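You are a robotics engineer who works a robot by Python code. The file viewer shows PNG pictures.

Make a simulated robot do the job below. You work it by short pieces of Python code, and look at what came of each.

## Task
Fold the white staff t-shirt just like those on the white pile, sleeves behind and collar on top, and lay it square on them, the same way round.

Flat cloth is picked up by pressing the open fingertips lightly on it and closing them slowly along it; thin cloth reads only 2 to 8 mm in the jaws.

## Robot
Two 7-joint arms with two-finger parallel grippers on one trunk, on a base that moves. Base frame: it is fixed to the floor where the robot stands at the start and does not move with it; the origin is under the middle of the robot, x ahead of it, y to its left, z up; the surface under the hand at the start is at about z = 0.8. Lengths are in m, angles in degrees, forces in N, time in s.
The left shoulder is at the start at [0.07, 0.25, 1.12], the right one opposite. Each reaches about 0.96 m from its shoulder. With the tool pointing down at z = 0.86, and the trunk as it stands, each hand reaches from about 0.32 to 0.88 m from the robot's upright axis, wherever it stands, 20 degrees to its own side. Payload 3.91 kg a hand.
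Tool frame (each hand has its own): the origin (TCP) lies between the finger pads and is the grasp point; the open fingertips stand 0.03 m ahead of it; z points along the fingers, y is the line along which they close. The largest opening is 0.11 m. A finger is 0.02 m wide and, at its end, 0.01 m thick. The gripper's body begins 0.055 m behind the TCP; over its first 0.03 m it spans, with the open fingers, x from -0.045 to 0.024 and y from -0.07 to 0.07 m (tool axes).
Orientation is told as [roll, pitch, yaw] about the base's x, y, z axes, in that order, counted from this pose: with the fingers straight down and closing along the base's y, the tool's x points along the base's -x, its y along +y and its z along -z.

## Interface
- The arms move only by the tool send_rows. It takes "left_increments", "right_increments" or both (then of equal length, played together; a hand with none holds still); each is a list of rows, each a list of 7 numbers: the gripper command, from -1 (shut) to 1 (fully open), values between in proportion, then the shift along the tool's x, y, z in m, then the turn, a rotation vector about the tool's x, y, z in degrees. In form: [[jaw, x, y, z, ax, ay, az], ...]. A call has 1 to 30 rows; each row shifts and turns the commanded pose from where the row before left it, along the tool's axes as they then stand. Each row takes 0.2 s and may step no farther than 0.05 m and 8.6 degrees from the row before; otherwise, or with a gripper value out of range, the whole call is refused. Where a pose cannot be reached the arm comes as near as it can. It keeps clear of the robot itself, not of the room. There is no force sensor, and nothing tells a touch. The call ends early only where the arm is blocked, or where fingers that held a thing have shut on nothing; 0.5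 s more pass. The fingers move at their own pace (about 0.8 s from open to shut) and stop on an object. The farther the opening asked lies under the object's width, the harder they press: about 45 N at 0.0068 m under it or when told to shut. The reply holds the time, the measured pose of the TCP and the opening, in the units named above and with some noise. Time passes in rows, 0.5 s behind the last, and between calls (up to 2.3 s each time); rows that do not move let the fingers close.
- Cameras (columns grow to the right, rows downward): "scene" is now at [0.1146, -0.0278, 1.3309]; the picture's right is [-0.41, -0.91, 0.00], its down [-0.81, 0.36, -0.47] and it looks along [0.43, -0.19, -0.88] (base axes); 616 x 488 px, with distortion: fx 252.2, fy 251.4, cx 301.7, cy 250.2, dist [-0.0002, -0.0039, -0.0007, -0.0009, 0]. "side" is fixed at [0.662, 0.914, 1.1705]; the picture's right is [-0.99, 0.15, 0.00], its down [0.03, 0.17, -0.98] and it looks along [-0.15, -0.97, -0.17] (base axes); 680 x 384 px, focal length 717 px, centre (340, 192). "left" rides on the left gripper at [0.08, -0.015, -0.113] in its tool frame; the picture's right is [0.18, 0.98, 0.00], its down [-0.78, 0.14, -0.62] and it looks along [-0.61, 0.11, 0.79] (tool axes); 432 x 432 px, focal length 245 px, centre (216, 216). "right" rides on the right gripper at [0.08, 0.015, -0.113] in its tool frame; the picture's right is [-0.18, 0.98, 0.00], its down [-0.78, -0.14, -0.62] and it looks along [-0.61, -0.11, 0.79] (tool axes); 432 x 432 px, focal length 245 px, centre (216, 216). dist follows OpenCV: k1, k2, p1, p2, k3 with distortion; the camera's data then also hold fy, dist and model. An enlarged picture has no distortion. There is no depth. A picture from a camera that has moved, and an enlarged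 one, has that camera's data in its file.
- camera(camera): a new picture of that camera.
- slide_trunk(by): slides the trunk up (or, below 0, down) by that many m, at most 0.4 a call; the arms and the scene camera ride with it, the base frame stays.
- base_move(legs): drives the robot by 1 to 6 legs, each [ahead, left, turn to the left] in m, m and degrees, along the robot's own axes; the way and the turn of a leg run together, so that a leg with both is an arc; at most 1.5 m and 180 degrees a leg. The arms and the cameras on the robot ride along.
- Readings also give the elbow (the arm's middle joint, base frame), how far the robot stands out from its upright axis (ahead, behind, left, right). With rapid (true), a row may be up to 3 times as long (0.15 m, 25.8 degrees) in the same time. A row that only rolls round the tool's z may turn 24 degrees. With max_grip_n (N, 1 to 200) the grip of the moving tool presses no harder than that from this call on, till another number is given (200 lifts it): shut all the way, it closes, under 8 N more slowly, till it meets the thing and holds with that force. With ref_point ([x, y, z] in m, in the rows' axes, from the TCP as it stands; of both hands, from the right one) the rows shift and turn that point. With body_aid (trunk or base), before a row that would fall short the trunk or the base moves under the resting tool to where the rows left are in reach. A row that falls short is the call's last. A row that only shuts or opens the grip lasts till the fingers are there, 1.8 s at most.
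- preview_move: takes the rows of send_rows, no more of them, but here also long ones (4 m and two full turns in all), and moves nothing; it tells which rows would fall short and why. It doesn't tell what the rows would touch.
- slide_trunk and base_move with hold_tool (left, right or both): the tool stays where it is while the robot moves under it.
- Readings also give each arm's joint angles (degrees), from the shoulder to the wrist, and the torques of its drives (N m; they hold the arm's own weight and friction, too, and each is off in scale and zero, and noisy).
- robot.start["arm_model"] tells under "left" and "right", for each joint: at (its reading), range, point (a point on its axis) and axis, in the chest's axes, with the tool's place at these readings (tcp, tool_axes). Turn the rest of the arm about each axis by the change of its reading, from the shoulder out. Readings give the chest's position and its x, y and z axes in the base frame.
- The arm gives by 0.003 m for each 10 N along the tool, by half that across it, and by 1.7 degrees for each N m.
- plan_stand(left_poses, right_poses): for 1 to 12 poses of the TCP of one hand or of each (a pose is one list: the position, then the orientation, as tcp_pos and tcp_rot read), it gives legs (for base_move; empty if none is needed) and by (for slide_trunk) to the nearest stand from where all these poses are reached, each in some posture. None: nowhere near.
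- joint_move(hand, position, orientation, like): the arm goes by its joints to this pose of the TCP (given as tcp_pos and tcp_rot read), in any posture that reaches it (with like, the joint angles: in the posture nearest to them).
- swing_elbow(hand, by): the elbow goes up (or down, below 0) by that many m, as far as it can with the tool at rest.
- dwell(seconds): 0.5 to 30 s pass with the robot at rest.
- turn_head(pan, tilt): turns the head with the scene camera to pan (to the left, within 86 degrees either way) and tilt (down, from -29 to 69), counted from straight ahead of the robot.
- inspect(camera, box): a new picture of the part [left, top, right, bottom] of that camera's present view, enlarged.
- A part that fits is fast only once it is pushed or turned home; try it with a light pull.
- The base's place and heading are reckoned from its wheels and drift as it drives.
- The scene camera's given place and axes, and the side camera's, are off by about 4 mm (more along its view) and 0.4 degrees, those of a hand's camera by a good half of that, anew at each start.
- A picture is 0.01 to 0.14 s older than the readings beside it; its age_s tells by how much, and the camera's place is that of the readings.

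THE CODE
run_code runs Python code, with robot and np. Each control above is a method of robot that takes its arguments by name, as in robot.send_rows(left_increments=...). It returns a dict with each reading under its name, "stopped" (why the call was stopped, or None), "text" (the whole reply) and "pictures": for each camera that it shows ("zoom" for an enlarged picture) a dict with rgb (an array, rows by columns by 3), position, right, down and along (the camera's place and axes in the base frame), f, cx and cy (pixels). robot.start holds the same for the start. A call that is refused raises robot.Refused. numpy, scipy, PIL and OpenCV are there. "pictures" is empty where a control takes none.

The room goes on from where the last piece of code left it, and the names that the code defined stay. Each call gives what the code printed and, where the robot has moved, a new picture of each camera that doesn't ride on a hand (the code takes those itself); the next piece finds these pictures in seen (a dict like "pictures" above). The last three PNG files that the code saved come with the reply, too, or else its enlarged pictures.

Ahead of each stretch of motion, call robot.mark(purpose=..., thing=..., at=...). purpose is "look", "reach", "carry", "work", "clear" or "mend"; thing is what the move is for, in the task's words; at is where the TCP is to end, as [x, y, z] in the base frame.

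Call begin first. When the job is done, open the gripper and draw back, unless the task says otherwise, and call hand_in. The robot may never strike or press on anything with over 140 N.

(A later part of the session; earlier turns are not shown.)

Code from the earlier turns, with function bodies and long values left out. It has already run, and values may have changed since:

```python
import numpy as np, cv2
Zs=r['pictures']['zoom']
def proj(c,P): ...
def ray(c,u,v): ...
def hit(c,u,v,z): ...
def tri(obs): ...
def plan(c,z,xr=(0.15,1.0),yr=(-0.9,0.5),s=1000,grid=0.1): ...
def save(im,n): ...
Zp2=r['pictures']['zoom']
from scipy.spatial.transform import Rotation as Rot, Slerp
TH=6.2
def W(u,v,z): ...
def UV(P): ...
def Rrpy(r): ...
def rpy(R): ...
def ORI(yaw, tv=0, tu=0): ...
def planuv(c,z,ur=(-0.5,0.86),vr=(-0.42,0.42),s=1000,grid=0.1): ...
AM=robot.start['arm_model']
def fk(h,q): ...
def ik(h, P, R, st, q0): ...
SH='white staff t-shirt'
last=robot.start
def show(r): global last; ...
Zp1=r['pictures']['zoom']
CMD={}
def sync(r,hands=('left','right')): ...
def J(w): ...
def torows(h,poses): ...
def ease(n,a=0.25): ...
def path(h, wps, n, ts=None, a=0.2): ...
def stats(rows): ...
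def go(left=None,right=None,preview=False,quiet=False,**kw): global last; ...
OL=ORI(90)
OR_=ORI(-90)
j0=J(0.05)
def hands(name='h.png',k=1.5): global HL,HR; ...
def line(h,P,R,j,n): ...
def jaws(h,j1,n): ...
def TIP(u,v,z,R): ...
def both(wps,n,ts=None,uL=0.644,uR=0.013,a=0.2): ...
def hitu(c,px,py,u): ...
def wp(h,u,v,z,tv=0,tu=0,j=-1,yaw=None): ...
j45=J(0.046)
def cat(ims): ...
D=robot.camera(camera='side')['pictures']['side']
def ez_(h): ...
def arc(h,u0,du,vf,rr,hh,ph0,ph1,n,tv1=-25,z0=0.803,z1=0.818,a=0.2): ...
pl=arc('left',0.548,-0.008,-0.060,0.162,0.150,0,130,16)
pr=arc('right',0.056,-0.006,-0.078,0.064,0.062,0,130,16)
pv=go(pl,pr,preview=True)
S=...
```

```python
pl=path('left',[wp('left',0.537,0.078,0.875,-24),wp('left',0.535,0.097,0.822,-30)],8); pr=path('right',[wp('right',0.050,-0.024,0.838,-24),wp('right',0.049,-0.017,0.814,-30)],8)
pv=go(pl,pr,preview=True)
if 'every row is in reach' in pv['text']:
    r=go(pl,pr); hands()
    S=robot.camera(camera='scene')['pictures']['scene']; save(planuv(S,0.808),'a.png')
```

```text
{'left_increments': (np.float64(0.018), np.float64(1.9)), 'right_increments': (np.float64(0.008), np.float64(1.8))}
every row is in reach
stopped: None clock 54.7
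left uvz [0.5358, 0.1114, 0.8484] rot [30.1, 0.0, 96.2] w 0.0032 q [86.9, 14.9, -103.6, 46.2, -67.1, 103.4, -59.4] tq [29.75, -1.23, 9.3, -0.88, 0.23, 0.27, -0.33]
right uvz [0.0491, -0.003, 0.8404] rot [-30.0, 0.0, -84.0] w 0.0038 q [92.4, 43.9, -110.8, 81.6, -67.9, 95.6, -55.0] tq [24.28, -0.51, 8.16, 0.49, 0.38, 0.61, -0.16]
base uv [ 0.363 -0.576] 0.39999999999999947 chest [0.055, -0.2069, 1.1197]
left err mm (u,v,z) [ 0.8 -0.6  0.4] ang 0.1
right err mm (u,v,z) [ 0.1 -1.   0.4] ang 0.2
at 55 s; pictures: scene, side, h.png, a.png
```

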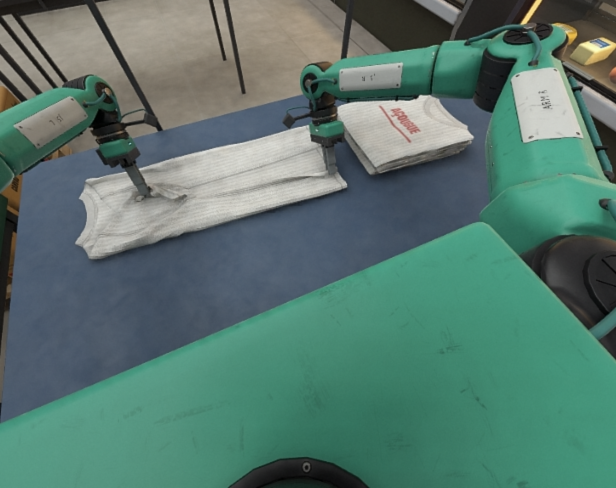

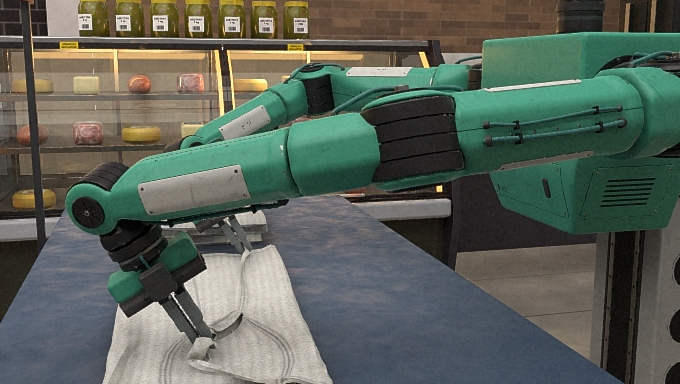

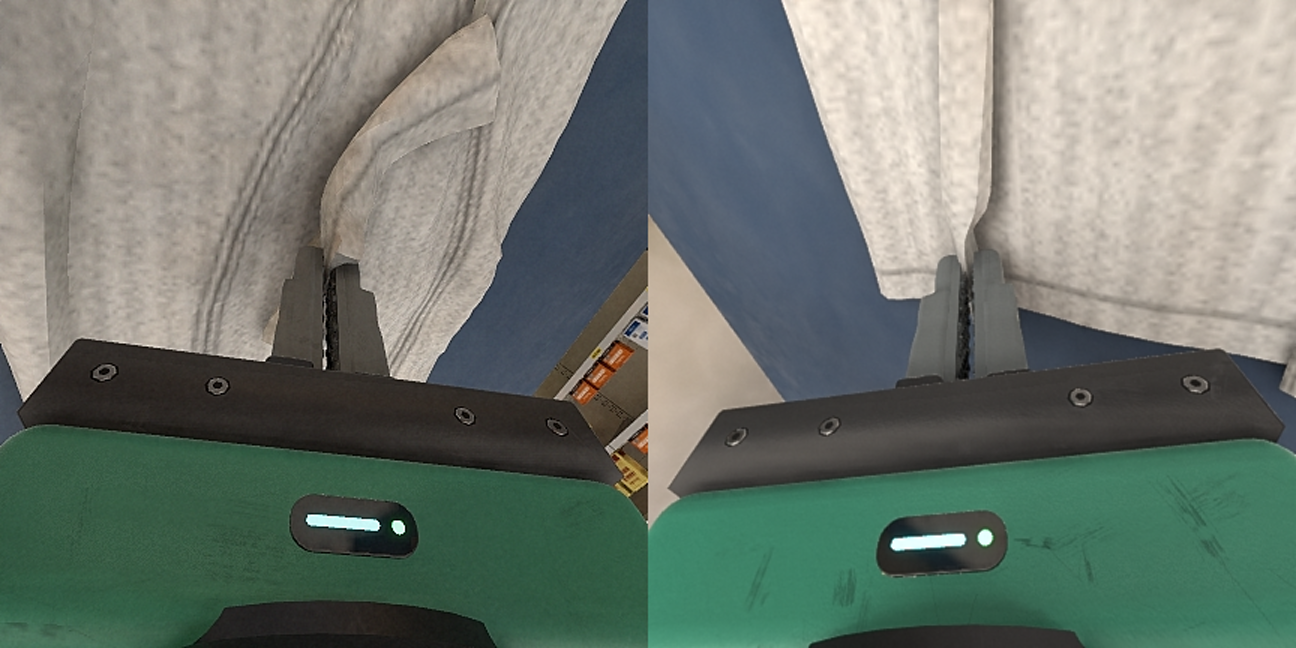

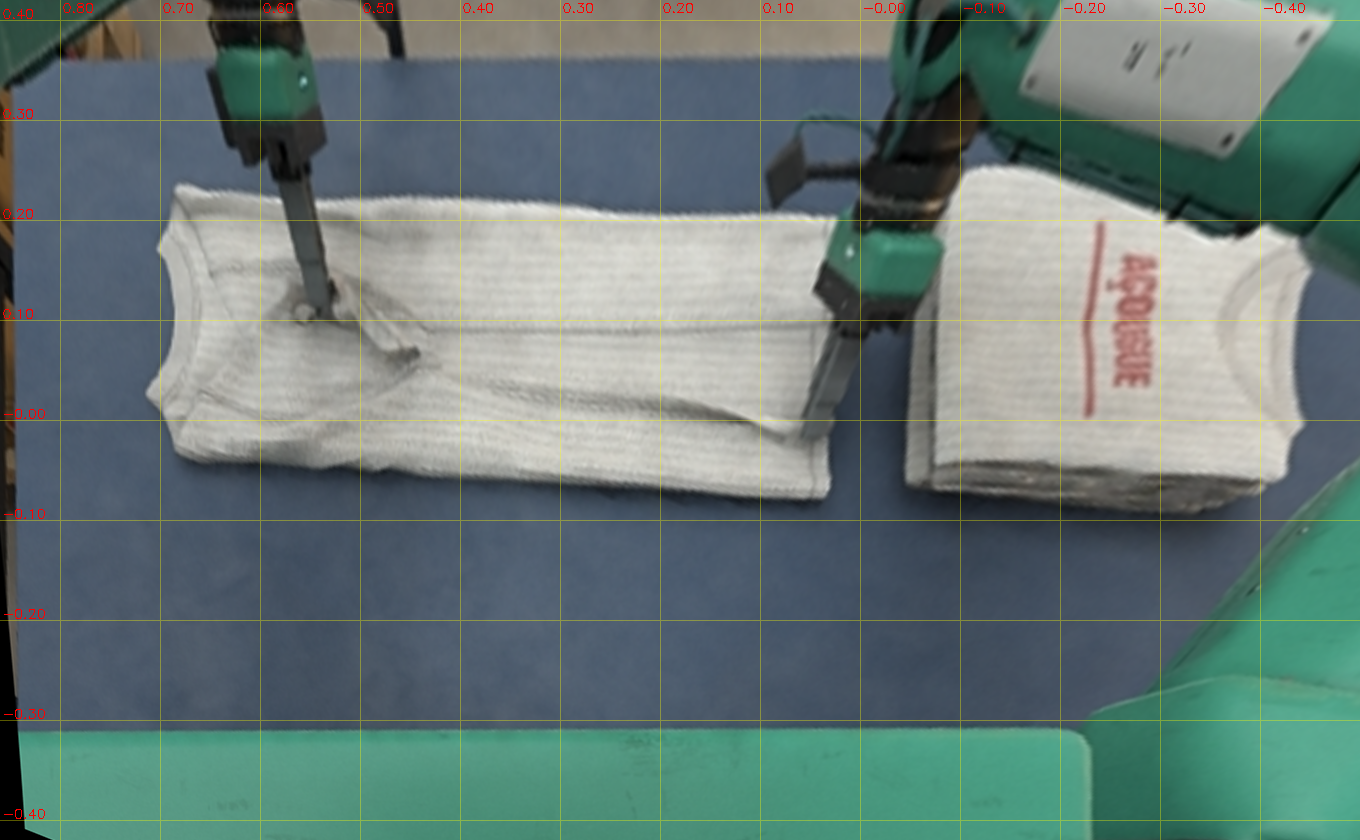

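```python
r=robot.inspect(camera='scene',box=[325,70,485,190]); Zp3=r['pictures']['zoom']
def big(c,k=2): return cv2.resize(c['rgb'],None,fx=k,fy=k,interpolation=cv2.INTER_CUBIC)
# near features, Zp2 (first stand) and Zp1 (second stand), pixel coordinates of the 2x pictures
F={'collar tip near':((1032,248),(1090,456)),'shoulder near':((1130,352),(1138,546)),'fold corner near':((203,718),(396,772)),'line near':((498,440),(647,583)),'bottom corner':((130,815),(350,833)),'hem end bottom':((980,535),(1026,662)),'hem end top':((1082,385),(1098,570))}
for k,(a,b) in F.items():
    P,e=tri([(Zp2,a[0]/2,a[1]/2),(Zp1,b[0]/2,b[1]/2)]); print(k,UV(P),e)
for k,(a,b) in {'line far':((415,305),(178,146)),'line near':((647,583),(503,137)),'line mid':((521,457),(345,153)),'fold near':((396,772),(605,199)),'fold far':((84,335),(79,215)),'sh near':((1138,546),(556,80)),'sh far':((795,220),(112,94))}.items():
    P,e=tri([(Zp1,a[0]/2,a[1]/2),(Zs,b[0],b[1])]); print(k,UV(P),e)
save(big(Zp3),'a.png')
```

```text
collar tip near [-0.391 -0.035  0.843] [0.0009, 0.0009]
shoulder near [-0.357 -0.092  0.853] [0.001, 0.001]
fold corner near [-0.055 -0.07   0.838] [0.001, 0.001]
line near [-0.173 -0.04   0.857] [0.0007, 0.0007]
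bottom corner [-0.046 -0.066  0.81 ] [0.0006, 0.0006]
hem end bottom [-0.336 -0.093  0.808] [0.0013, 0.0013]
hem end top [-0.337 -0.095  0.851] [0.0007, 0.0007]
line far [-0.188  0.14   0.854] [0.0003, 0.0003]
line near [-0.177 -0.037  0.853] [0.0014, 0.0014]
line mid [-0.182  0.05   0.847] [0.0004, 0.0004]
fold near [-0.05  -0.074  0.843] [0.0018, 0.0018]
fold far [-0.065  0.191  0.845] [0.0006, 0.0006]
sh near [-0.356 -0.092  0.852] [0.0015, 0.0015]
sh far [-0.413  0.171  0.834] [0.0121, 0.0121]
at 55 s; pictures: a.png
```

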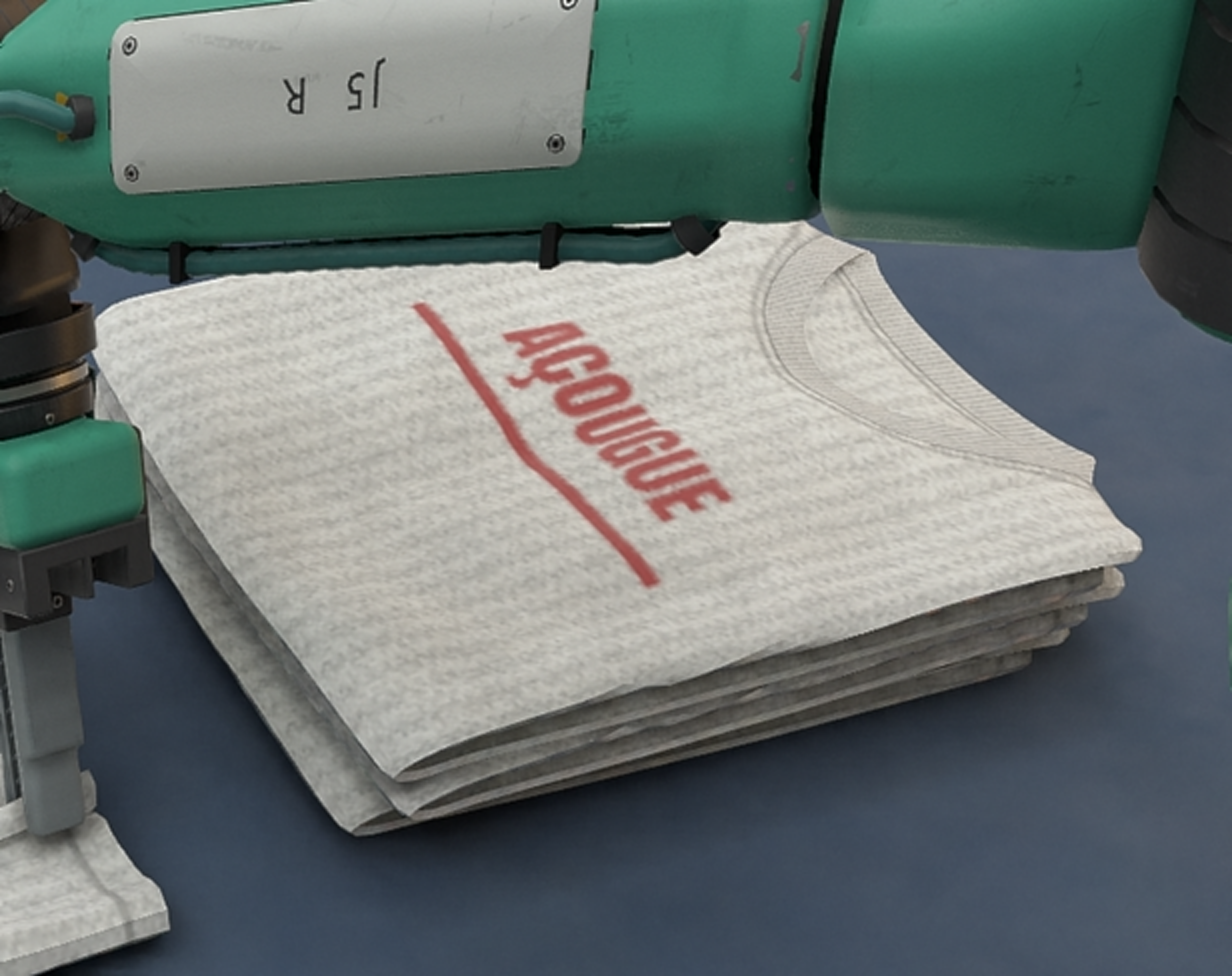

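```python
def feas(h,u,v,z,tu,st,yaw=0):
    R=ORI(yaw,0,tu); P=TIP(u,v,z,R); best=None
    for q0 in (np.array(AM[h]['at']),np.array([100,0,-100,80,-70,90,-90.])):
        q,e,a,el=ik(h,P,R,st,q0)
        if best is None or e<best[1]: best=(q,e,a,el)
        if e<0.001: break
    return best
for vb in (-0.50,-0.55):
  for z,tu in ((0.80,0),(1.12,15),(0.87,30)):
    for h,v in (('left',-0.05),('right',0.18),('left',0.18),('right',-0.05)):
        ok=[round(u,2) for u in np.arange(-0.4,0.41,0.04) if feas(h,u,v,z,tu,(0,vb,0,1.12))[1]<0.001]
        print(vb,z,tu,h,v,(min(ok),max(ok)) if ok else None)
```

```text
-0.5 0.8 0 left -0.05 (np.float64(-0.24), np.float64(0.4))
-0.5 0.8 0 right 0.18 (np.float64(-0.4), np.float64(0.16))
-0.5 0.8 0 left 0.18 (np.float64(-0.16), np.float64(0.4))
-0.5 0.8 0 right -0.05 (np.float64(-0.4), np.float64(0.24))
-0.5 1.12 15 left -0.05 (np.float64(-0.2), np.float64(0.4))
-0.5 1.12 15 right 0.18 (np.float64(-0.4), np.float64(0.2))
-0.5 1.12 15 left 0.18 (np.float64(-0.08), np.float64(0.4))
-0.5 1.12 15 right -0.05 (np.float64(-0.4), np.float64(0.32))
-0.5 0.87 30 left -0.05 (np.float64(-0.16), np.float64(0.4))
-0.5 0.87 30 right 0.18 (np.float64(-0.4), np.float64(0.28))
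-0.5 0.87 30 left 0.18 (np.float64(-0.04), np.float64(0.4))
-0.5 0.87 30 right -0.05 (np.float64(-0.4), np.float64(0.36))
-0.55 0.8 0 left -0.05 (np.float64(-0.24), np.float64(0.4))
-0.55 0.8 0 right 0.18 (np.float64(-0.4), np.float64(0.12))
-0.55 0.8 0 left 0.18 (np.float64(-0.12), np.float64(0.4))
-0.55 0.8 0 right -0.05 (np.float64(-0.4), np.float64(0.24))
-0.55 1.12 15 left -0.05 (np.float64(-0.2), np.float64(0.4))
-0.55 1.12 15 right 0.18 (np.float64(-0.4), np.float64(0.12))
-0.55 1.12 15 left 0.18 (np.float64(-0.0), np.float64(0.4))
-0.55 1.12 15 right -0.05 (np.float64(-0.4), np.float64(0.28))
-0.55 0.87 30 left -0.05 (np.float64(-0.12), np.float64(0.4))
-0.55 0.87 30 right 0.18 (np.float64(-0.32), np.float64(0.24))
-0.55 0.87 30 left 0.18 (np.float64(-0.0), np.float64(0.4))
-0.55 0.87 30 right -0.05 (np.float64(-0.4), np.float64(0.36))
at 55 s; pictures: none, as the robot has not moved
```

```python
def limit(h,v,z,tu,st,yaw,sgn):
    lo,hi=(-0.1*sgn if h=='right' else -0.15*sgn),0.6*sgn
    if feas(h,lo,v,z,tu,st,yaw)[1]>0.001: return None
    for i in range(6):
        m=(lo+hi)/2
        if feas(h,m,v,z,tu,st,yaw)[1]<0.001: lo=m
        else: hi=m
    return round(lo,2)
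for hd in (-20,-10,0,10,20):
  for vb in (-0.50,-0.54):
    st=(0,vb,hd,1.12)
    print(hd,vb,'right+',limit('right',0.19,0.80,0,st,180,1),limit('right',0.19,1.1,12,st,180,1),'left-',limit('left',-0.07,0.86,10,st,0,-1),limit('left',-0.07,0.87,30,st,0,-1),limit('left',-0.07,1.12,15,st,0,-1),'right-',limit('right',0.17,0.87,30,st,180,-1))
```

```text
-20 -0.5 right+ -0.05 -0.03 left- -0.39 -0.31 -0.35 right- -0.48
-20 -0.54 right+ None None left- -0.39 -0.31 -0.34 right- None
-10 -0.5 right+ 0.06 0.09 left- -0.31 -0.24 -0.28 right- -0.56
-10 -0.54 right+ 0.01 0.02 left- -0.31 -0.24 -0.27 right- -0.49
0 -0.5 right+ 0.16 0.18 left- -0.24 -0.15 -0.21 right- -0.59
0 -0.54 right+ 0.12 0.13 left- -0.24 -0.15 -0.2 right- -0.56
10 -0.5 right+ 0.25 0.27 left- -0.15 -0.08 -0.14 right- -0.59
10 -0.54 right+ 0.21 0.22 left- -0.15 -0.08 -0.13 right- -0.59
20 -0.5 right+ None None left- -0.08 -0.01 -0.07 right- None
20 -0.54 right+ None None left- -0.07 -0.0 -0.06 right- None
at 55 s; pictures: none, as the robot has not moved
```

```python
def stand():
    b=last['robot x, y, heading']; q=UV([b[0],b[1],0]); return (q[0],q[1],b[2]-TH)
def equiv(w,st):
    # the pose that, seen from the present stand, is what w is seen from stand st
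    c=stand(); Rz=Rot.from_euler('z',c[2]-st[2],degrees=True).as_matrix()
    return (W(c[0],c[1],0)+Rz@(w[0]-W(st[0],st[1],0)),Rz@w[1],w[2])
def pvseq(Ls,Rs):
    r=robot.preview_move(left_increments=torows('left',Ls),right_increments=torows('right',Rs)); return r['text']
def pair(far,u,z,tu,vn=-0.06,vf=0.18):
    if far=='right': return wp('left',u,vn,z,tu=tu,yaw=0),wp('right',u-0.01,vf,z,tu=tu,yaw=-180)
    return wp('left',u-0.01,vf,z,tu=tu,yaw=180),wp('right',u,vn,z,tu=tu,yaw=0)
print(last['stands out'])
D=robot.camera(camera='side')['pictures']['side']
print('column',hitu(D,597,300,0.26),hitu(D,597,300,0.36),hitu(D,640,300,0.46))
for far,hd in (('right',0),('right',-10),('right',10),('left',-10),('left',-20)):
    st=(0,-0.50,hd); c=np.tan(np.radians(hd))*0.55
    pre=[(wp('left',0.6,0.05,0.95,yaw=45 if far=='right' else 135),wp('right',0.05,-0.02,0.95,yaw=-135 if far=='right' else -45))]
    for name,seq in (('plus',[(c+d,0.80,0) for d in (0,0.04,0.08,0.12,0.16,0.2,0.24)]),('minus',[(c+d,0.87,0) for d in (0,-0.04,-0.08,-0.12,-0.16,-0.2,-0.24)]),('minus25',[(c+d,0.87,25) for d in (0.08,0.04,0,-0.04,-0.08,-0.12,-0.16)])):
        ps=pre+[tuple(equiv(w,st) for w in pair(far,*s)) for s in seq]
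        print(far,hd,name,'rows2..',[round(s[0],2) for s in seq],pvseq([p[0] for p in ps],[p[1] for p in ps])[:330])
```

```text
[0.85, 0.29, 0.41, 0.6]
column [ 0.26  -0.667  0.725] [ 0.36  -0.597  0.764] [ 0.46  -0.606  0.795]
right 0 plus rows2.. [np.float64(0.0), np.float64(0.04), np.float64(0.08), np.float64(0.12), np.float64(0.16), np.float64(0.2), np.float64(0.24)] right hand would fall short: row 8 (row 8: joint 2 at its end (1 is at the shoulder); short by 0.037 m and 0.0 degrees; no clear posture reaches the last pose from here; it does with the base 0.071 m ahead and 0.071 to the left; it does with the tool turned by [24.0, -19.0, 0.0] degrees about the base axes; with body_aid the rob
right 0 minus rows2.. [np.float64(0.0), np.float64(-0.04), np.float64(-0.08), np.float64(-0.12), np.float64(-0.16), np.float64(-0.2), np.float64(-0.24)] every row is in reach
right 0 minus25 rows2.. [np.float64(0.08), np.float64(0.04), np.float64(0.0), np.float64(-0.04), np.float64(-0.08), np.float64(-0.12), np.float64(-0.16)] every row is in reach
right -10 plus rows2.. [np.float64(-0.1), np.float64(-0.06), np.float64(-0.02), np.float64(0.02), np.float64(0.06), np.float64(0.1), np.float64(0.14)] right hand would fall short: row 8 (row 8: joint 2 at its end (1 is at the shoulder); short by 0.029 m and 0.0 degrees; no clear posture reaches the last pose from here; it does with the base 0.071 m ahead and 0.071 to the left; it does with the tool turned by [26.0, -14.0, 0.0] degrees about the base axes; with body_aid the rob
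right -10 minus rows2.. [np.float64(-0.1), np.float64(-0.14), np.float64(-0.18), np.float64(-0.22), np.float64(-0.26), np.float64(-0.3), np.float64(-0.34)] every row is in reach
right -10 minus25 rows2.. [np.float64(-0.02), np.float64(-0.06), np.float64(-0.1), np.float64(-0.14), np.float64(-0.18), np.float64(-0.22), np.float64(-0.26)] every row is in reach
right 10 plus rows2.. [np.float64(0.1), np.float64(0.14), np.float64(0.18), np.float64(0.22), np.float64(0.26), np.float64(0.3), np.float64(0.34)] right hand would fall short: row 7, 8 (row 7: joint 2 at its end (1 is at the shoulder); short by 0.011 m and 0.0 degrees; no clear posture reaches the last pose from here; it does with the base 0.071 m ahead and 0.071 to the left; with body_aid the robot looks for a place from which the rows are in reach)
right 10 minus rows2.. [np.float64(0.1), np.float64(0.06), np.float64(0.02), np.float64(-0.02), np.float64(-0.06), np.float64(-0.1), np.float64(-0.14)] every row is in reach
right 10 minus25 rows2.. [np.float64(0.18), np.float64(0.14), np.float64(0.1), np.float64(0.06), np.float64(0.02), np.float64(-0.02), np.float64(-0.06)] every row is in reach
left -10 plus rows2.. [np.float64(-0.1), np.float64(-0.06), np.float64(-0.02), np.float64(0.02), np.float64(0.06), np.float64(0.1), np.float64(0.14)] every row is in reach
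left -10 minus rows2.. [np.float64(-0.1), np.float64(-0.14), np.float64(-0.18), np.float64(-0.22), np.float64(-0.26), np.float64(-0.3), np.float64(-0.34)] left hand would fall short: row 7, 8 (row 7: joint 2 at its end (1 is at the shoulder); short by 0.028 m and 0.0 degrees; no clear posture reaches the last pose from here; it does with the base 0.071 m ahead and -0.071 to the left; with body_aid the robot looks for a place from which the rows are in reach)
left -10 minus25 rows2.. [np.float64(-0.02), np.float64(-0.06), np.float64(-0.1), np.float64(-0.14), np.float64(-0.18), np.float64(-0.22), np.float64(-0.26)] left hand would fall short: row 7, 8 (row 7: joint 2 at its end (1 is at the shoulder); short by 0.041 m and 0.0 degrees; no clear posture reaches the last pose from here; it does with the base 0.2 m ahead and 0.0 to the left; with body_aid the robot looks for a place from which the rows are in reach)
left -20 plus rows2.. [np.float64(-0.2), np.float64(-0.16), np.float64(-0.12), np.float64(-0.08), np.float64(-0.04), np.float64(-0.0), np.float64(0.04)] every row is in reach
left -20 minus rows2.. [np.float64(-0.2), np.float64(-0.24), np.float64(-0.28), np.float64(-0.32), np.float64(-0.36), np.float64(-0.4), np.float64(-0.44)] left hand would fall short: row 6, 7, 8 (row 6: joint 2 at its end (1 is at the shoulder); short by 0.021 m and 0.0 degrees; no clear posture reaches the last pose from here; it does with the base 0.2 m ahead and 0.0 to the left; with body_aid the robot looks for a place from which the rows are in reach)
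left -20 minus25 rows2.. [np.float64(-0.12), np.float64(-0.16), np.float64(-0.2), np.float64(-0.24), np.float64(-0.28), np.float64(-0.32), np.float64(-0.36)] left hand would fall short: row 6, 7, 8 (row 6: joint 2 at its end (1 is at the shoulder); short by 0.037 m and 0.0 degrees; no clear posture reaches the last pose from here; it does with the base 0.2 m ahead and 0.0 to the left; with body_aid the robot looks for a place from which the rows are in reach)
at 55 s; pictures: scene, side
```

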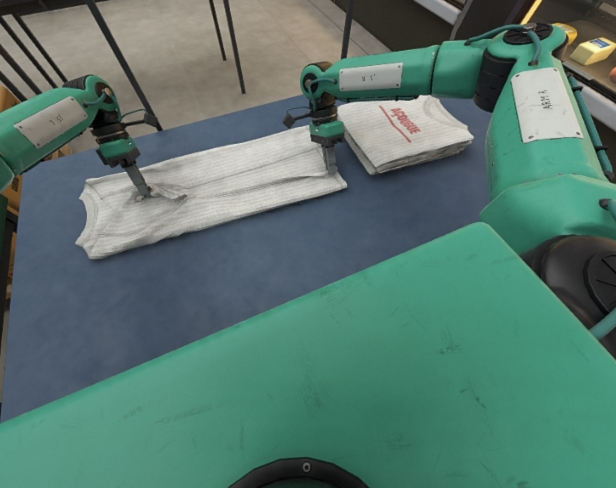

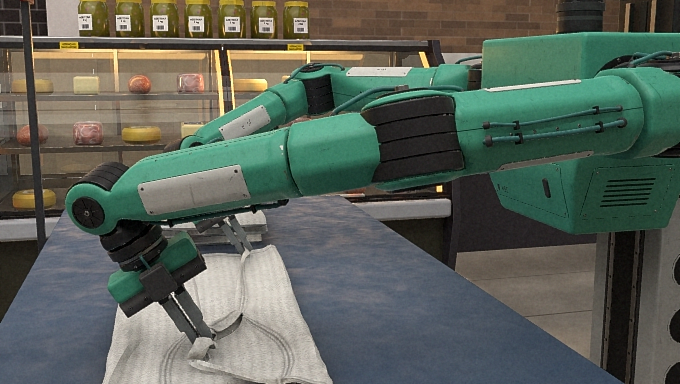

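```python
def segd(a,b,c,d):
    t=np.linspace(0,1,25)[:,None]; A=a+(b-a)*t; B=c+(d-c)*t
    return np.linalg.norm(A[:,None]-B[None],axis=2).min()
def gap(ql,qr):
    pl_,_,L=fk('left',ql); pr_,_,R=fk('right',qr)
    sl=[(L[1],L[3]),(L[3],L[5]),(L[5],pl_)]; sr=[(R[1],R[3]),(R[3],R[5]),(R[5],pr_)]
    return min(segd(*a,*b) for a in sl for b in sr)
for vb,hd in ((-0.48,0),(-0.48,-10),(-0.45,0)):
    st=(0,vb,hd,1.12); c=np.tan(np.radians(hd))*0.55; print(vb,hd)
    ql=np.array([100,20,-108,110,-90,78,-80.]); qr=np.array([96,10,-108,70,-85,78,10.])
    for d,z,tu in [(0.2,0.8,0),(0.15,0.8,0),(0.1,0.8,0),(0.05,1.1,5),(0,1.1,10),(-0.05,0.87,25),(-0.1,0.87,25),(-0.14,0.87,25),(-0.15,0.87,10),(-0.2,0.87,10)]:
        a,b=pair('right',c+d,z,tu)
        ql,e1,_,_=ik('left',a[0],a[1],st,ql); qr,e2,_,_=ik('right',b[0],b[1],st,qr)
        print(round(c+d,2),z,tu,'gap',round(gap(ql,qr),3),round(e1,3),round(e2,3),ql.round(0),qr.round(0))
```

```text
-0.48 0
0.2 0.8 0 gap 0.196 0.0 0.0 [  98.   48. -117.  129. -100.   70.  -99.] [  86.  -20. -106.   36.  -80.   78.   55.]
0.15 0.8 0 gap 0.205 0.0 0.0 [  96.   40. -115.  127.  -99.   70.  -93.] [  88.  -10. -107.   49.  -81.   77.   59.]
0.1 0.8 0 gap 0.209 0.0 0.0 [  95.   32. -113.  124.  -98.   71.  -88.] [  89.   -3. -107.   59.  -81.   75.   60.]
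0.05 1.1 5 gap 0.199 0.0 0.0 [119.  25. -90. 112. -61.  96. -92.] [110.   6. -94.  62. -68.  94.  56.]
0.0 1.1 10 gap 0.196 0.0 0.0 [120.  14. -92. 106. -60.  98. -90.] [109.  15. -92.  69. -68.  91.  55.]
-0.05 0.87 25 gap 0.19 0.0 0.0 [ 104.   -5. -111.   99.  -74.   91.  -82.] [ 88.  30. -95.  83. -74.  65.  48.]
-0.1 0.87 25 gap 0.179 0.0 0.0 [ 103.  -12. -110.   91.  -73.   93.  -83.] [ 88.  36. -94.  84. -73.  66.  44.]
-0.14 0.87 25 gap 0.169 0.0 0.0 [ 102.  -17. -109.   83.  -72.   94.  -85.] [ 87.  40. -94.  85. -72.  67.  40.]
-0.15 0.87 10 gap 0.181 0.0 0.0 [ 101.  -10. -105.   92.  -78.   83.  -82.] [  93.   35. -100.   85.  -80.   75.   48.]
-0.2 0.87 10 gap 0.168 0.0 0.0 [ 100.  -16. -104.   83.  -77.   84.  -84.] [  93.   40. -100.   85.  -79.   75.   43.]
-0.48 -10
0.1 0.8 0 gap 0.185 0.0 0.0 [  96.   45. -116.  132. -101.   71.  -83.] [  87.  -19. -106.   41.  -80.   78.   50.]
0.05 0.8 0 gap 0.19 0.0 0.0 [  95.   37. -114.  128. -100.   71.  -78.] [  88.  -11. -107.   51.  -81.   76.   52.]
0.0 0.8 0 gap 0.19 0.0 0.0 [  94.   29. -112.  123.  -98.   72.  -75.] [  89.   -5. -107.   58.  -81.   75.   52.]
-0.05 1.1 5 gap 0.172 0.0 0.0 [118.  21. -89. 110. -61.  97. -81.] [110.   3. -93.  58. -68.  95.  46.]
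-0.1 1.1 10 gap 0.165 0.0 0.0 [118.  11. -90. 101. -60. 100. -80.] [109.  11. -92.  63. -67.  93.  44.]
-0.15 0.87 25 gap 0.15 0.0 0.0 [ 101.   -7. -109.   90.  -73.   95.  -78.] [ 87.  25. -93.  74. -71.  70.  35.]
-0.2 0.87 25 gap 0.135 0.0 0.0 [ 100.  -13. -108.   81.  -72.   96.  -80.] [ 87.  29. -93.  73. -70.  72.  30.]
-0.24 0.87 25 gap 0.12 0.0 0.0 [  99.  -19. -108.   72.  -72.   98.  -83.] [ 87.  32. -92.  72. -69.  73.  26.]
-0.25 0.87 10 gap 0.137 0.0 0.0 [  99.  -12. -104.   82.  -77.   86.  -79.] [ 92.  28. -99.  74. -78.  77.  34.]
-0.3 0.87 10 gap 0.119 0.0 0.0 [  97.  -19. -104.   71.  -76.   87.  -83.] [ 92.  32. -98.  72. -77.  78.  28.]
-0.45 0
0.2 0.8 0 gap 0.213 0.0 0.0 [  98.   49. -118.  133. -102.   70.  -95.] [  88.  -16. -107.   47.  -80.   77.   62.]
0.15 0.8 0 gap 0.218 0.0 0.0 [  96.   41. -116.  131. -101.   71.  -88.] [  89.   -8. -107.   58.  -81.   75.   65.]
0.1 0.8 0 gap 0.219 0.0 0.0 [  95.   32. -113.  129. -100.   71.  -83.] [  91.   -0. -108.   67.  -82.   74.   66.]
0.05 1.1 5 gap 0.21 0.0 0.0 [120.  25. -88. 117. -59.  95. -88.] [111.   9. -94.  69. -67.  93.  61.]
0.0 1.1 10 gap 0.207 0.0 0.0 [121.  14. -90. 110. -58.  97. -85.] [110.  18. -92.  76. -67.  90.  60.]
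-0.05 0.87 25 gap 0.2 0.0 0.0 [ 105.   -6. -110.  103.  -74.   91.  -78.] [ 89.  33. -96.  90. -76.  63.  52.]
-0.1 0.87 25 gap 0.19 0.0 0.0 [ 103.  -12. -109.   95.  -72.   92.  -79.] [ 89.  39. -96.  91. -74.  64.  48.]
-0.14 0.87 25 gap 0.18 0.0 0.0 [ 102.  -18. -108.   87.  -72.   94.  -80.] [ 88.  43. -95.  91. -73.  65.  44.]
-0.15 0.87 10 gap 0.191 0.0 0.0 [ 101.  -10. -105.   96.  -78.   82.  -78.] [  94.   38. -101.   91.  -81.   74.   52.]
-0.2 0.87 10 gap 0.179 0.0 0.0 [ 100.  -17. -104.   87.  -77.   84.  -80.] [  94.   43. -101.   92.  -80.   74.   47.]
at 55 s; pictures: none, as the robot has not moved
```

```python
j25=J(0.026)
sv={k:list(v) for k,v in CMD.items()}
pl=[wp('left',0.535,0.099,0.824,-30,j=j25),wp('left',0.535,0.103,0.826,-30,j=j25),wp('left',0.534,0.110,0.828,-29,j=j25),wp('left',0.532,0.124,0.830,-26,j=j25),wp('left',0.530,0.138,0.836,-22,j=j25),wp('left',0.529,0.146,0.850,-18,j=j25)]
pr=[wp('right',0.049,-0.015,0.817,-30,j=j25),wp('right',0.049,-0.011,0.819,-30,j=j25),wp('right',0.049,-0.003,0.821,-29,j=j25),wp('right',0.049,0.011,0.823,-27,j=j25),wp('right',0.049,0.026,0.829,-25,j=j25),wp('right',0.049,0.042,0.842,-22,j=j25)]
CMD['left']=list(pl[-1]); CMD['right']=list(pr[-1])
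ST3=(-0.088,-0.47,-5)
tl=equiv(wp('left',0.05,-0.05,0.875,yaw=-3,j=j45),ST3); print(UV(tl[0]))
pl2=path('left',[wp('left',0.53,0.11,0.895,-11,yaw=68,j=j45),tl],16,ts=[0.27,1])
pr2=path('right',[wp('right',0.045,0.085,0.875,-14,yaw=-120,j=j45),wp('right',0.035,0.168,0.875,0,yaw=-183,j=j45)],16,ts=[0.33,1])
CMD.update(sv)
pv=go(pl+pl2,pr+pr2,preview=True)
if 'every row is in reach' in pv['text']:
    robot.mark(purpose='clear',thing=SH,at=pl[-1][0].tolist())
    r=go(pl,pr,quiet=True); print(r['left_grip_width'],r['right_grip_width'])
    robot.mark(purpose='reach',thing=SH,at=W(0.035,0.168,0.83).tolist())
    r=go(pl2,pr2); hands()
    S=robot.camera(camera='scene')['pictures']['scene']; save(planuv(S,0.808),'a.png')
```

```text
[ 0.54  -0.171  0.905]
{'left_increments': (np.float64(0.037), np.float64(6.7)), 'right_increments': (np.float64(0.02), np.float64(7.1))}
every row is in reach
left err mm (u,v,z) [ 1.7 -1.4 -0.5] ang 0.2
right err mm (u,v,z) [ 0.2 -1.8  0.1] ang 0.2
0.0262 0.0259
stopped: None clock 61.3
left uvz [0.5411, -0.1723, 0.905] rot [-0.1, -0.1, 8.8] w 0.0462 q [98.2, 48.1, -103.4, 133.4, -91.4, 80.8, -92.9] tq [16.68, -2.39, 10.68, 0.38, 0.01, -0.2, -0.29]
right uvz [0.0359, 0.166, 0.9061] rot [-0.1, -0.1, -176.5] w 0.0458 q [100.0, 35.8, -113.5, 63.8, -74.6, 77.9, 27.6] tq [28.84, -1.26, 7.92, -0.35, 0.17, 0.13, -0.21]
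base uv [ 0.363 -0.576] 0.39999999999999947 chest [0.0543, -0.2063, 1.1195]
left err mm (u,v,z) [ 0.8 -1.2  0. ] ang 0.2
right err mm (u,v,z) [ 0.9 -2.   1.1] ang 0.3
at 61 s; pictures: scene, side, h.png, a.png
```

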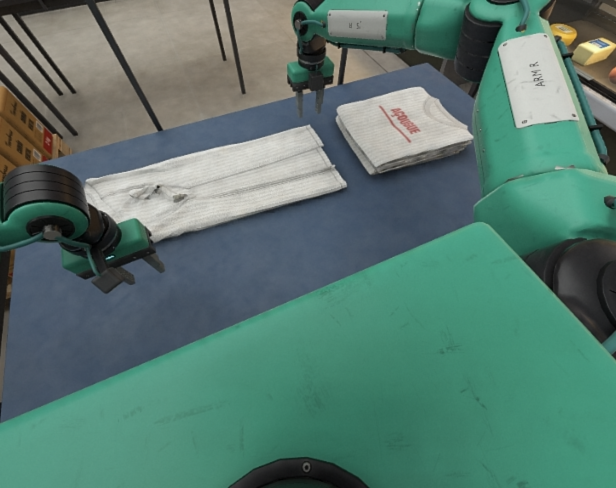

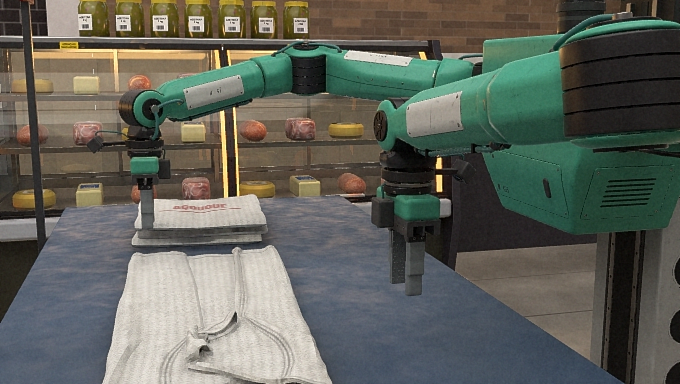

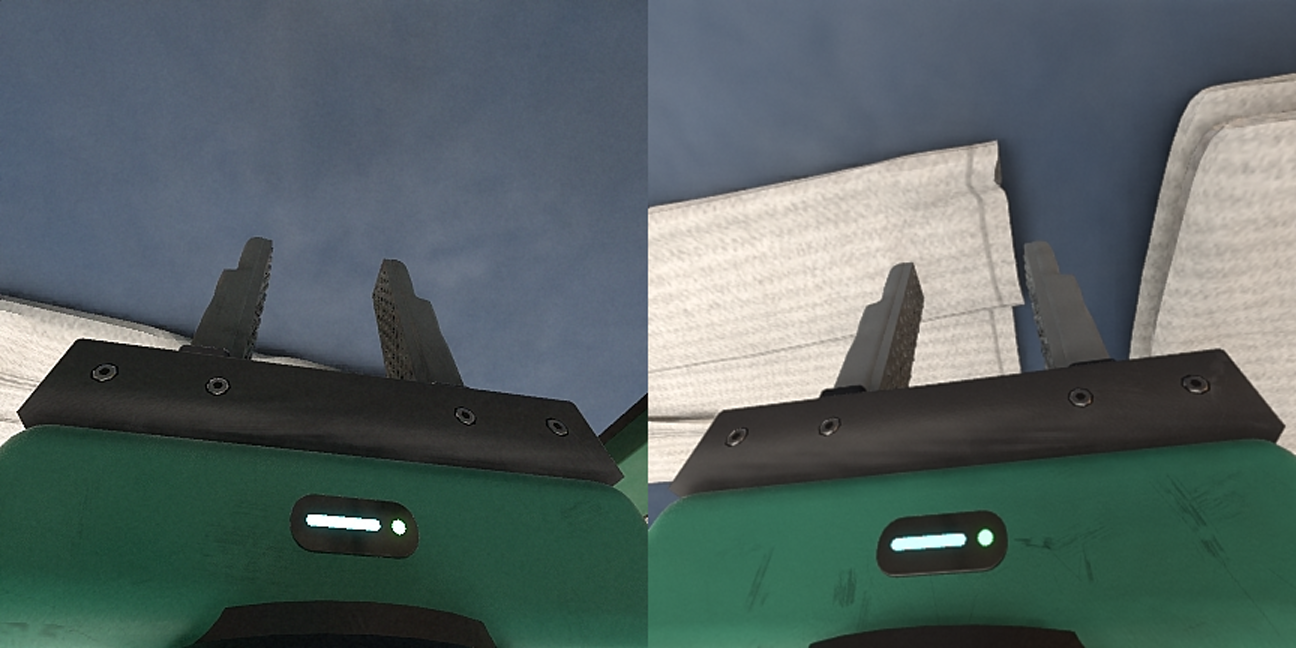

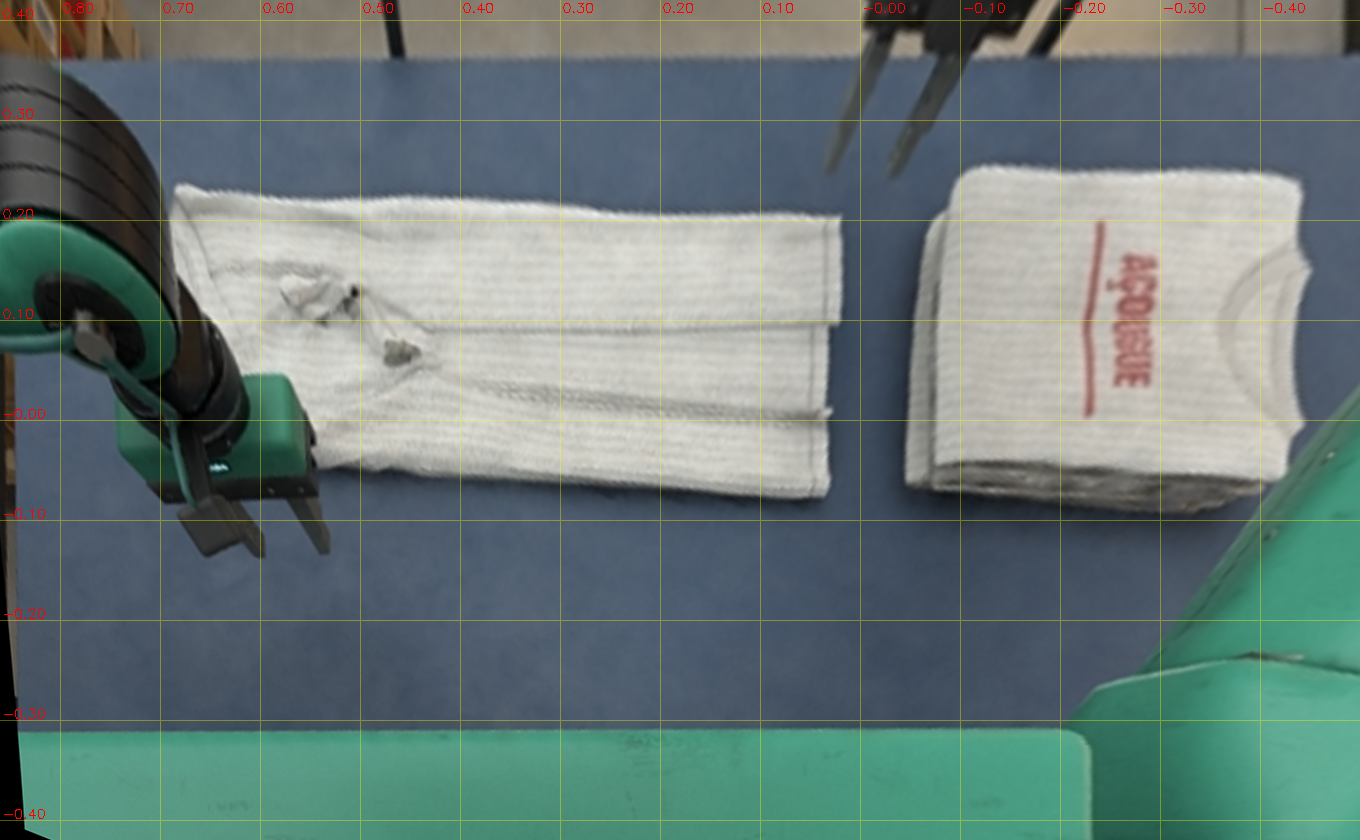

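```python
r=robot.inspect(camera='side',box=[150,295,310,384]); Za=r['pictures']['zoom']; save(big(Za),'a.png')
r=robot.inspect(camera='scene',box=[110,160,220,230]); Zb=r['pictures']['zoom']; save(big(Zb),'b.png')
r=robot.inspect(camera='side',box=[120,215,300,300]); save(big(r['pictures']['zoom']),'c.png')
```

```text
at 61 s; pictures: a.png, b.png, c.png
```

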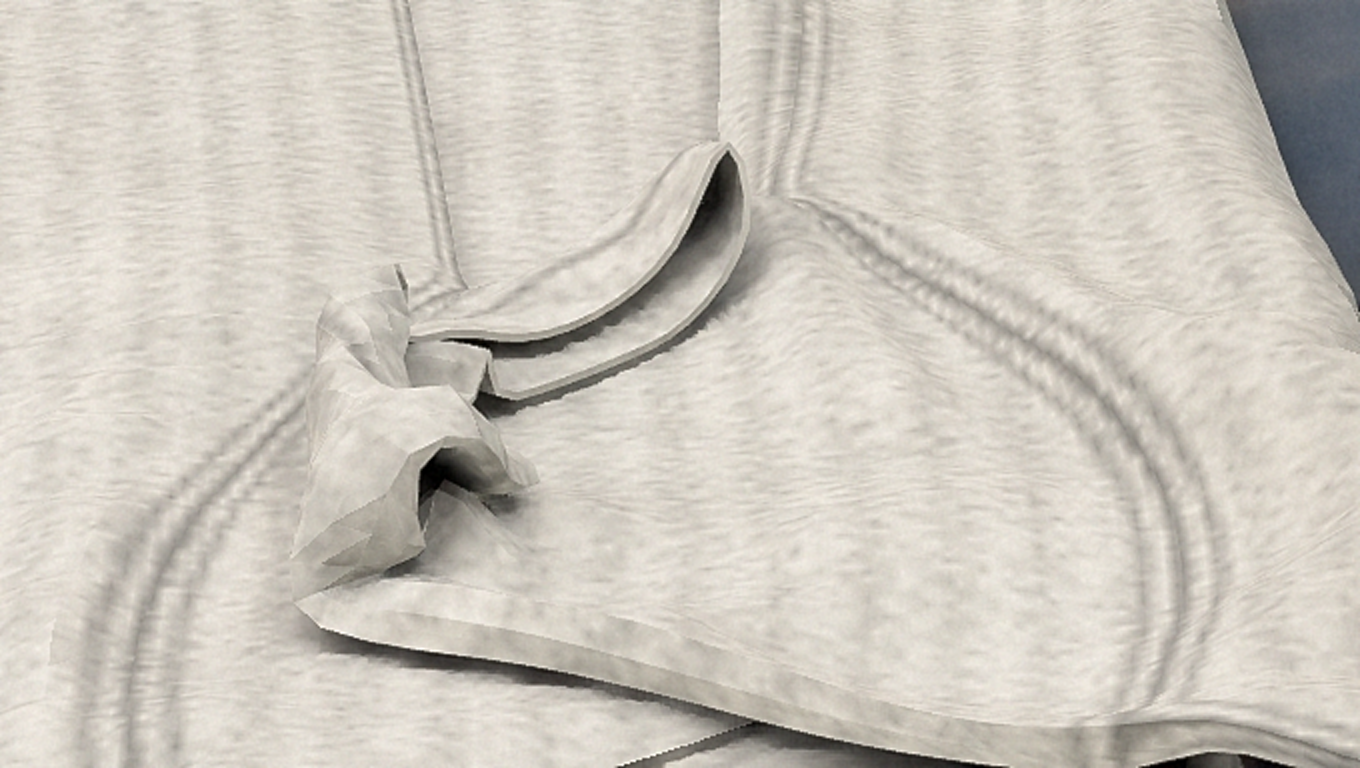

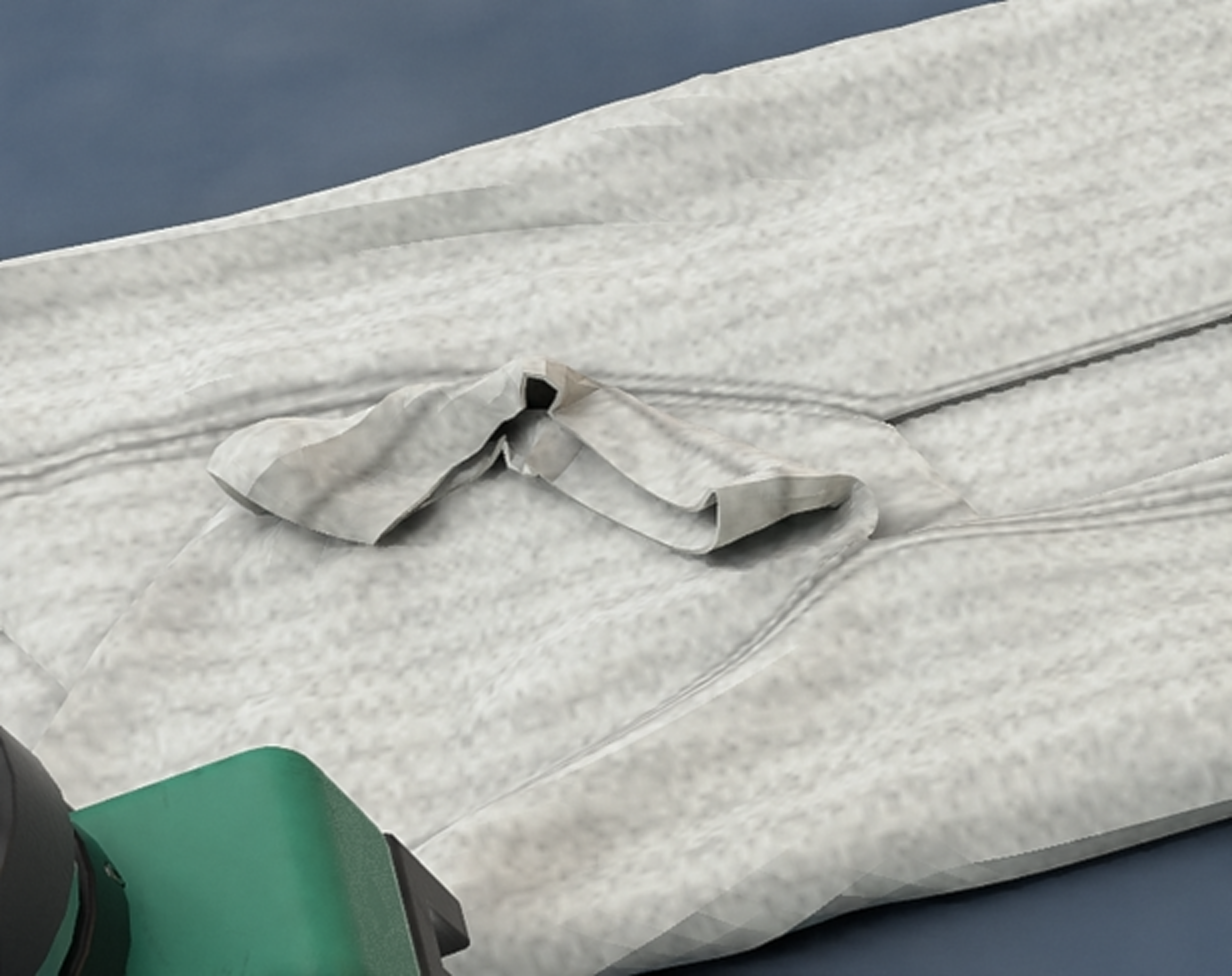

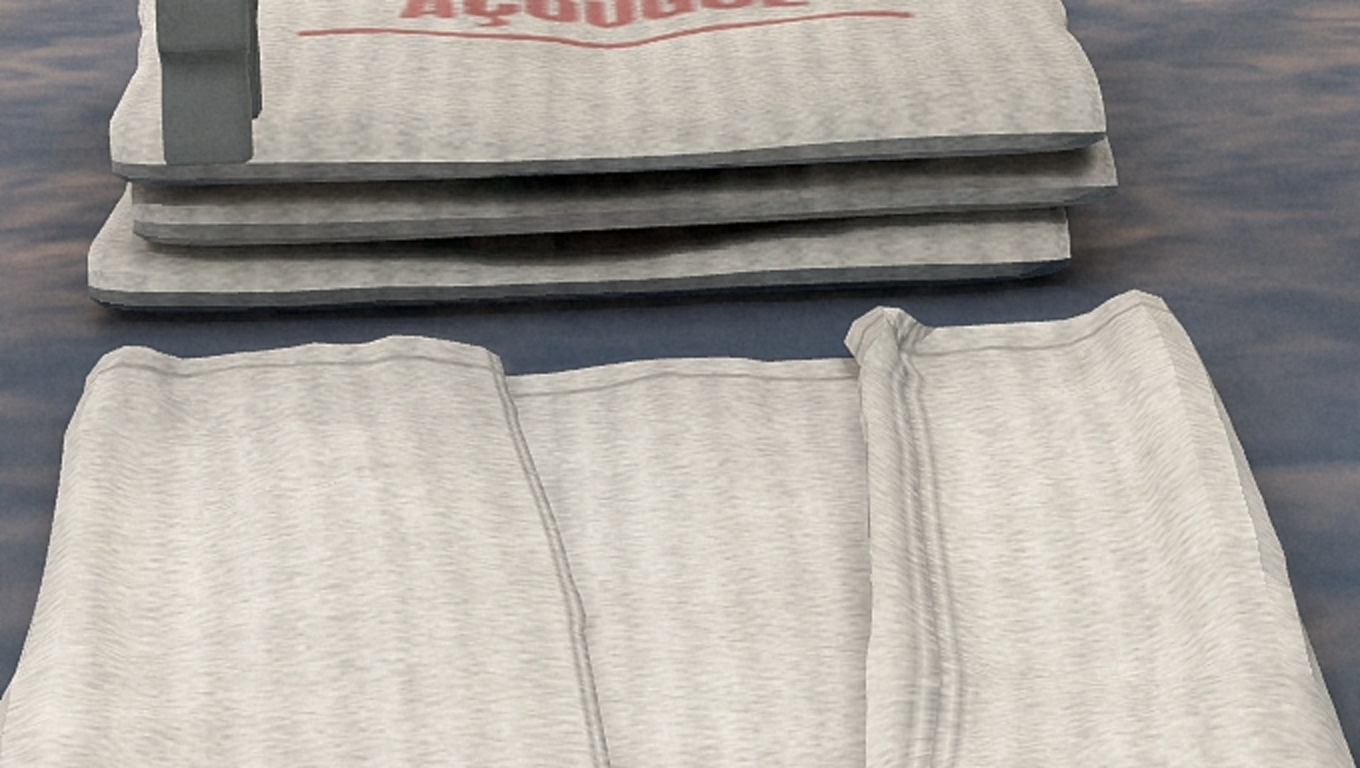

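```python
for k,(a,b) in {'tip':((377,543),(537,482)),'lower corner':((717,492),(728,147)),'peak':((545,362),(398,265)),'fold left':((210,468),(292,555)),'mid low edge':((503,447),(488,350)),'armpit2':((872,540),(775,197)),'armpit1':((888,422),(463,288)),'left top':((290,420),(450,440))}.items():
    P,e=tri([(Zb,a[0]/2,a[1]/2),(Za,b[0]/2,b[1]/2)]); print(k,UV(P),e)
save(planuv(Zb,0.825,ur=(0.38,0.64),vr=(-0.02,0.2),s=4000,grid=0.02),'a.png')
```

```text
tip [0.545 0.087 0.816] [0.0007, 0.0007]
lower corner [0.465 0.049 0.838] [0.0006, 0.0006]
peak [0.495 0.105 0.835] [0.0021, 0.0021]
fold left [0.576 0.123 0.821] [0.0007, 0.0007]
mid low edge [0.511 0.093 0.826] [0.0022, 0.0022]
armpit2 [0.439 0.039 0.82 ] [0.0009, 0.0009]
armpit1 [0.431 0.09  0.805] [0.0001, 0.0001]
left top [0.552 0.105 0.833] [0.0075, 0.0075]
at 61 s; pictures: a.png
```

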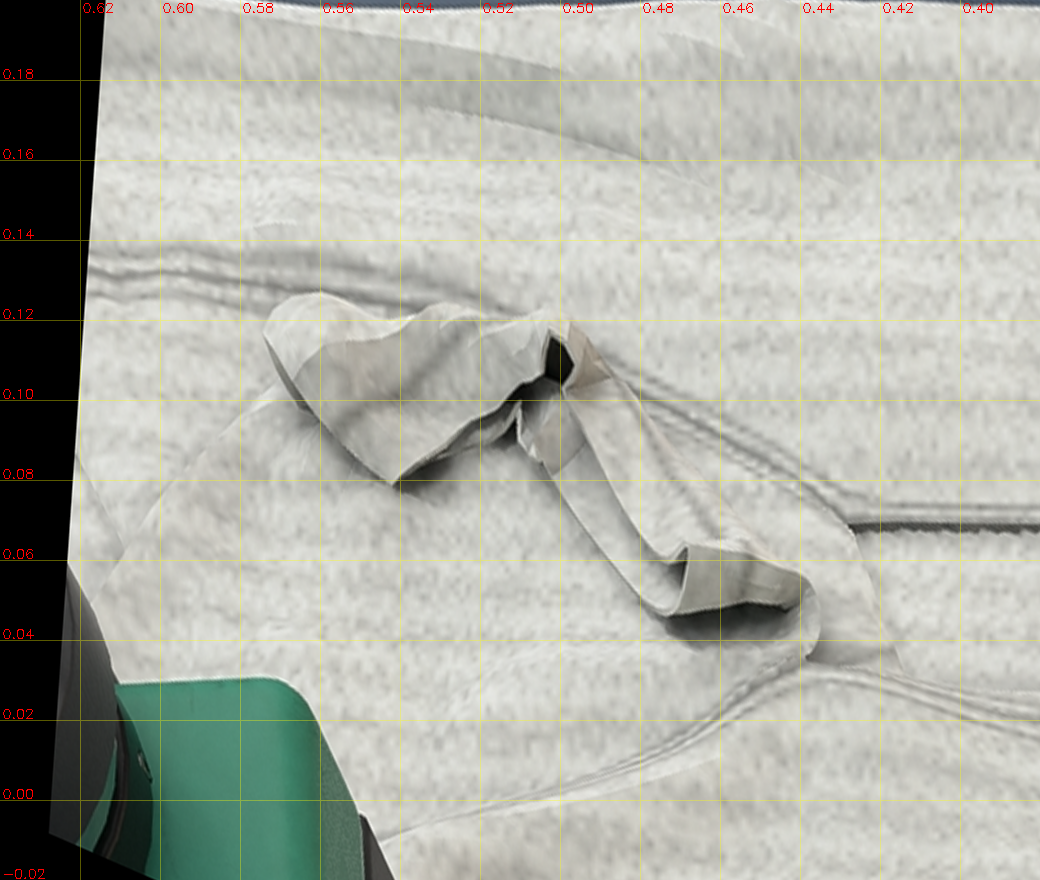

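```python
j72=J(0.072)
sv={k:list(v) for k,v in CMD.items()}
pl=path('left',[wp('left',0.538,-0.03,0.846,yaw=-17,j=j72),wp('left',0.524,0.026,0.822,yaw=-20,j=j72),wp('left',0.501,0.087,0.819,yaw=-20,j=j72),wp('left',0.478,0.150,0.818,yaw=-20,j=j72),wp('left',0.472,0.170,0.865,yaw=-18,j=j72)],20,ts=[0.22,0.38,0.6,0.82,1],a=0.12)
CMD['left']=list(pl[-1])
pl2=path('left',[wp('left',0.49,0.07,0.892,yaw=-12,j=j45),tl],10,ts=[0.33,1])
CMD.update(sv)
pv=go(pl+pl2,preview=True)
if 'every row is in reach' in pv['text']:
    robot.mark(purpose='work',thing=SH,at=pl[-1][0].tolist())
    r=go(pl+pl2)
    r=robot.inspect(camera='side',box=[150,295,310,384]); Za=r['pictures']['zoom']; save(big(Za),'a.png')
    r=robot.inspect(camera='scene',box=[100,150,220,230]); Zb=r['pictures']['zoom']; save(big(Zb),'b.png')
```

```text
{'left_increments': (np.float64(0.045), np.float64(4.9))}
every row is in reach
stopped: None clock 67.8
left uvz [0.5409, -0.1724, 0.9053] rot [-0.1, -0.2, 8.3] w 0.0462 q [99.2, 47.9, -104.8, 133.5, -91.5, 79.8, -93.2] tq [16.94, -2.57, 10.74, 0.17, 0.07, -0.22, -0.31]
right uvz [0.0358, 0.1662, 0.9059] rot [-0.1, -0.1, -176.5] w 0.0458 q [100.5, 35.5, -115.0, 63.7, -73.6, 77.1, 27.4] tq [28.3, -1.91, 7.39, -1.13, 0.21, 0.07, -0.07]
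base uv [ 0.363 -0.576] 0.39999999999999947 chest [0.0545, -0.2063, 1.1216]
left err mm (u,v,z) [ 0.6 -1.3  0.3] ang 0.4
right err mm (u,v,z) [ 0.8 -1.8  0.9] ang 0.3
at 68 s; pictures: scene, side, a.png, b.png
```

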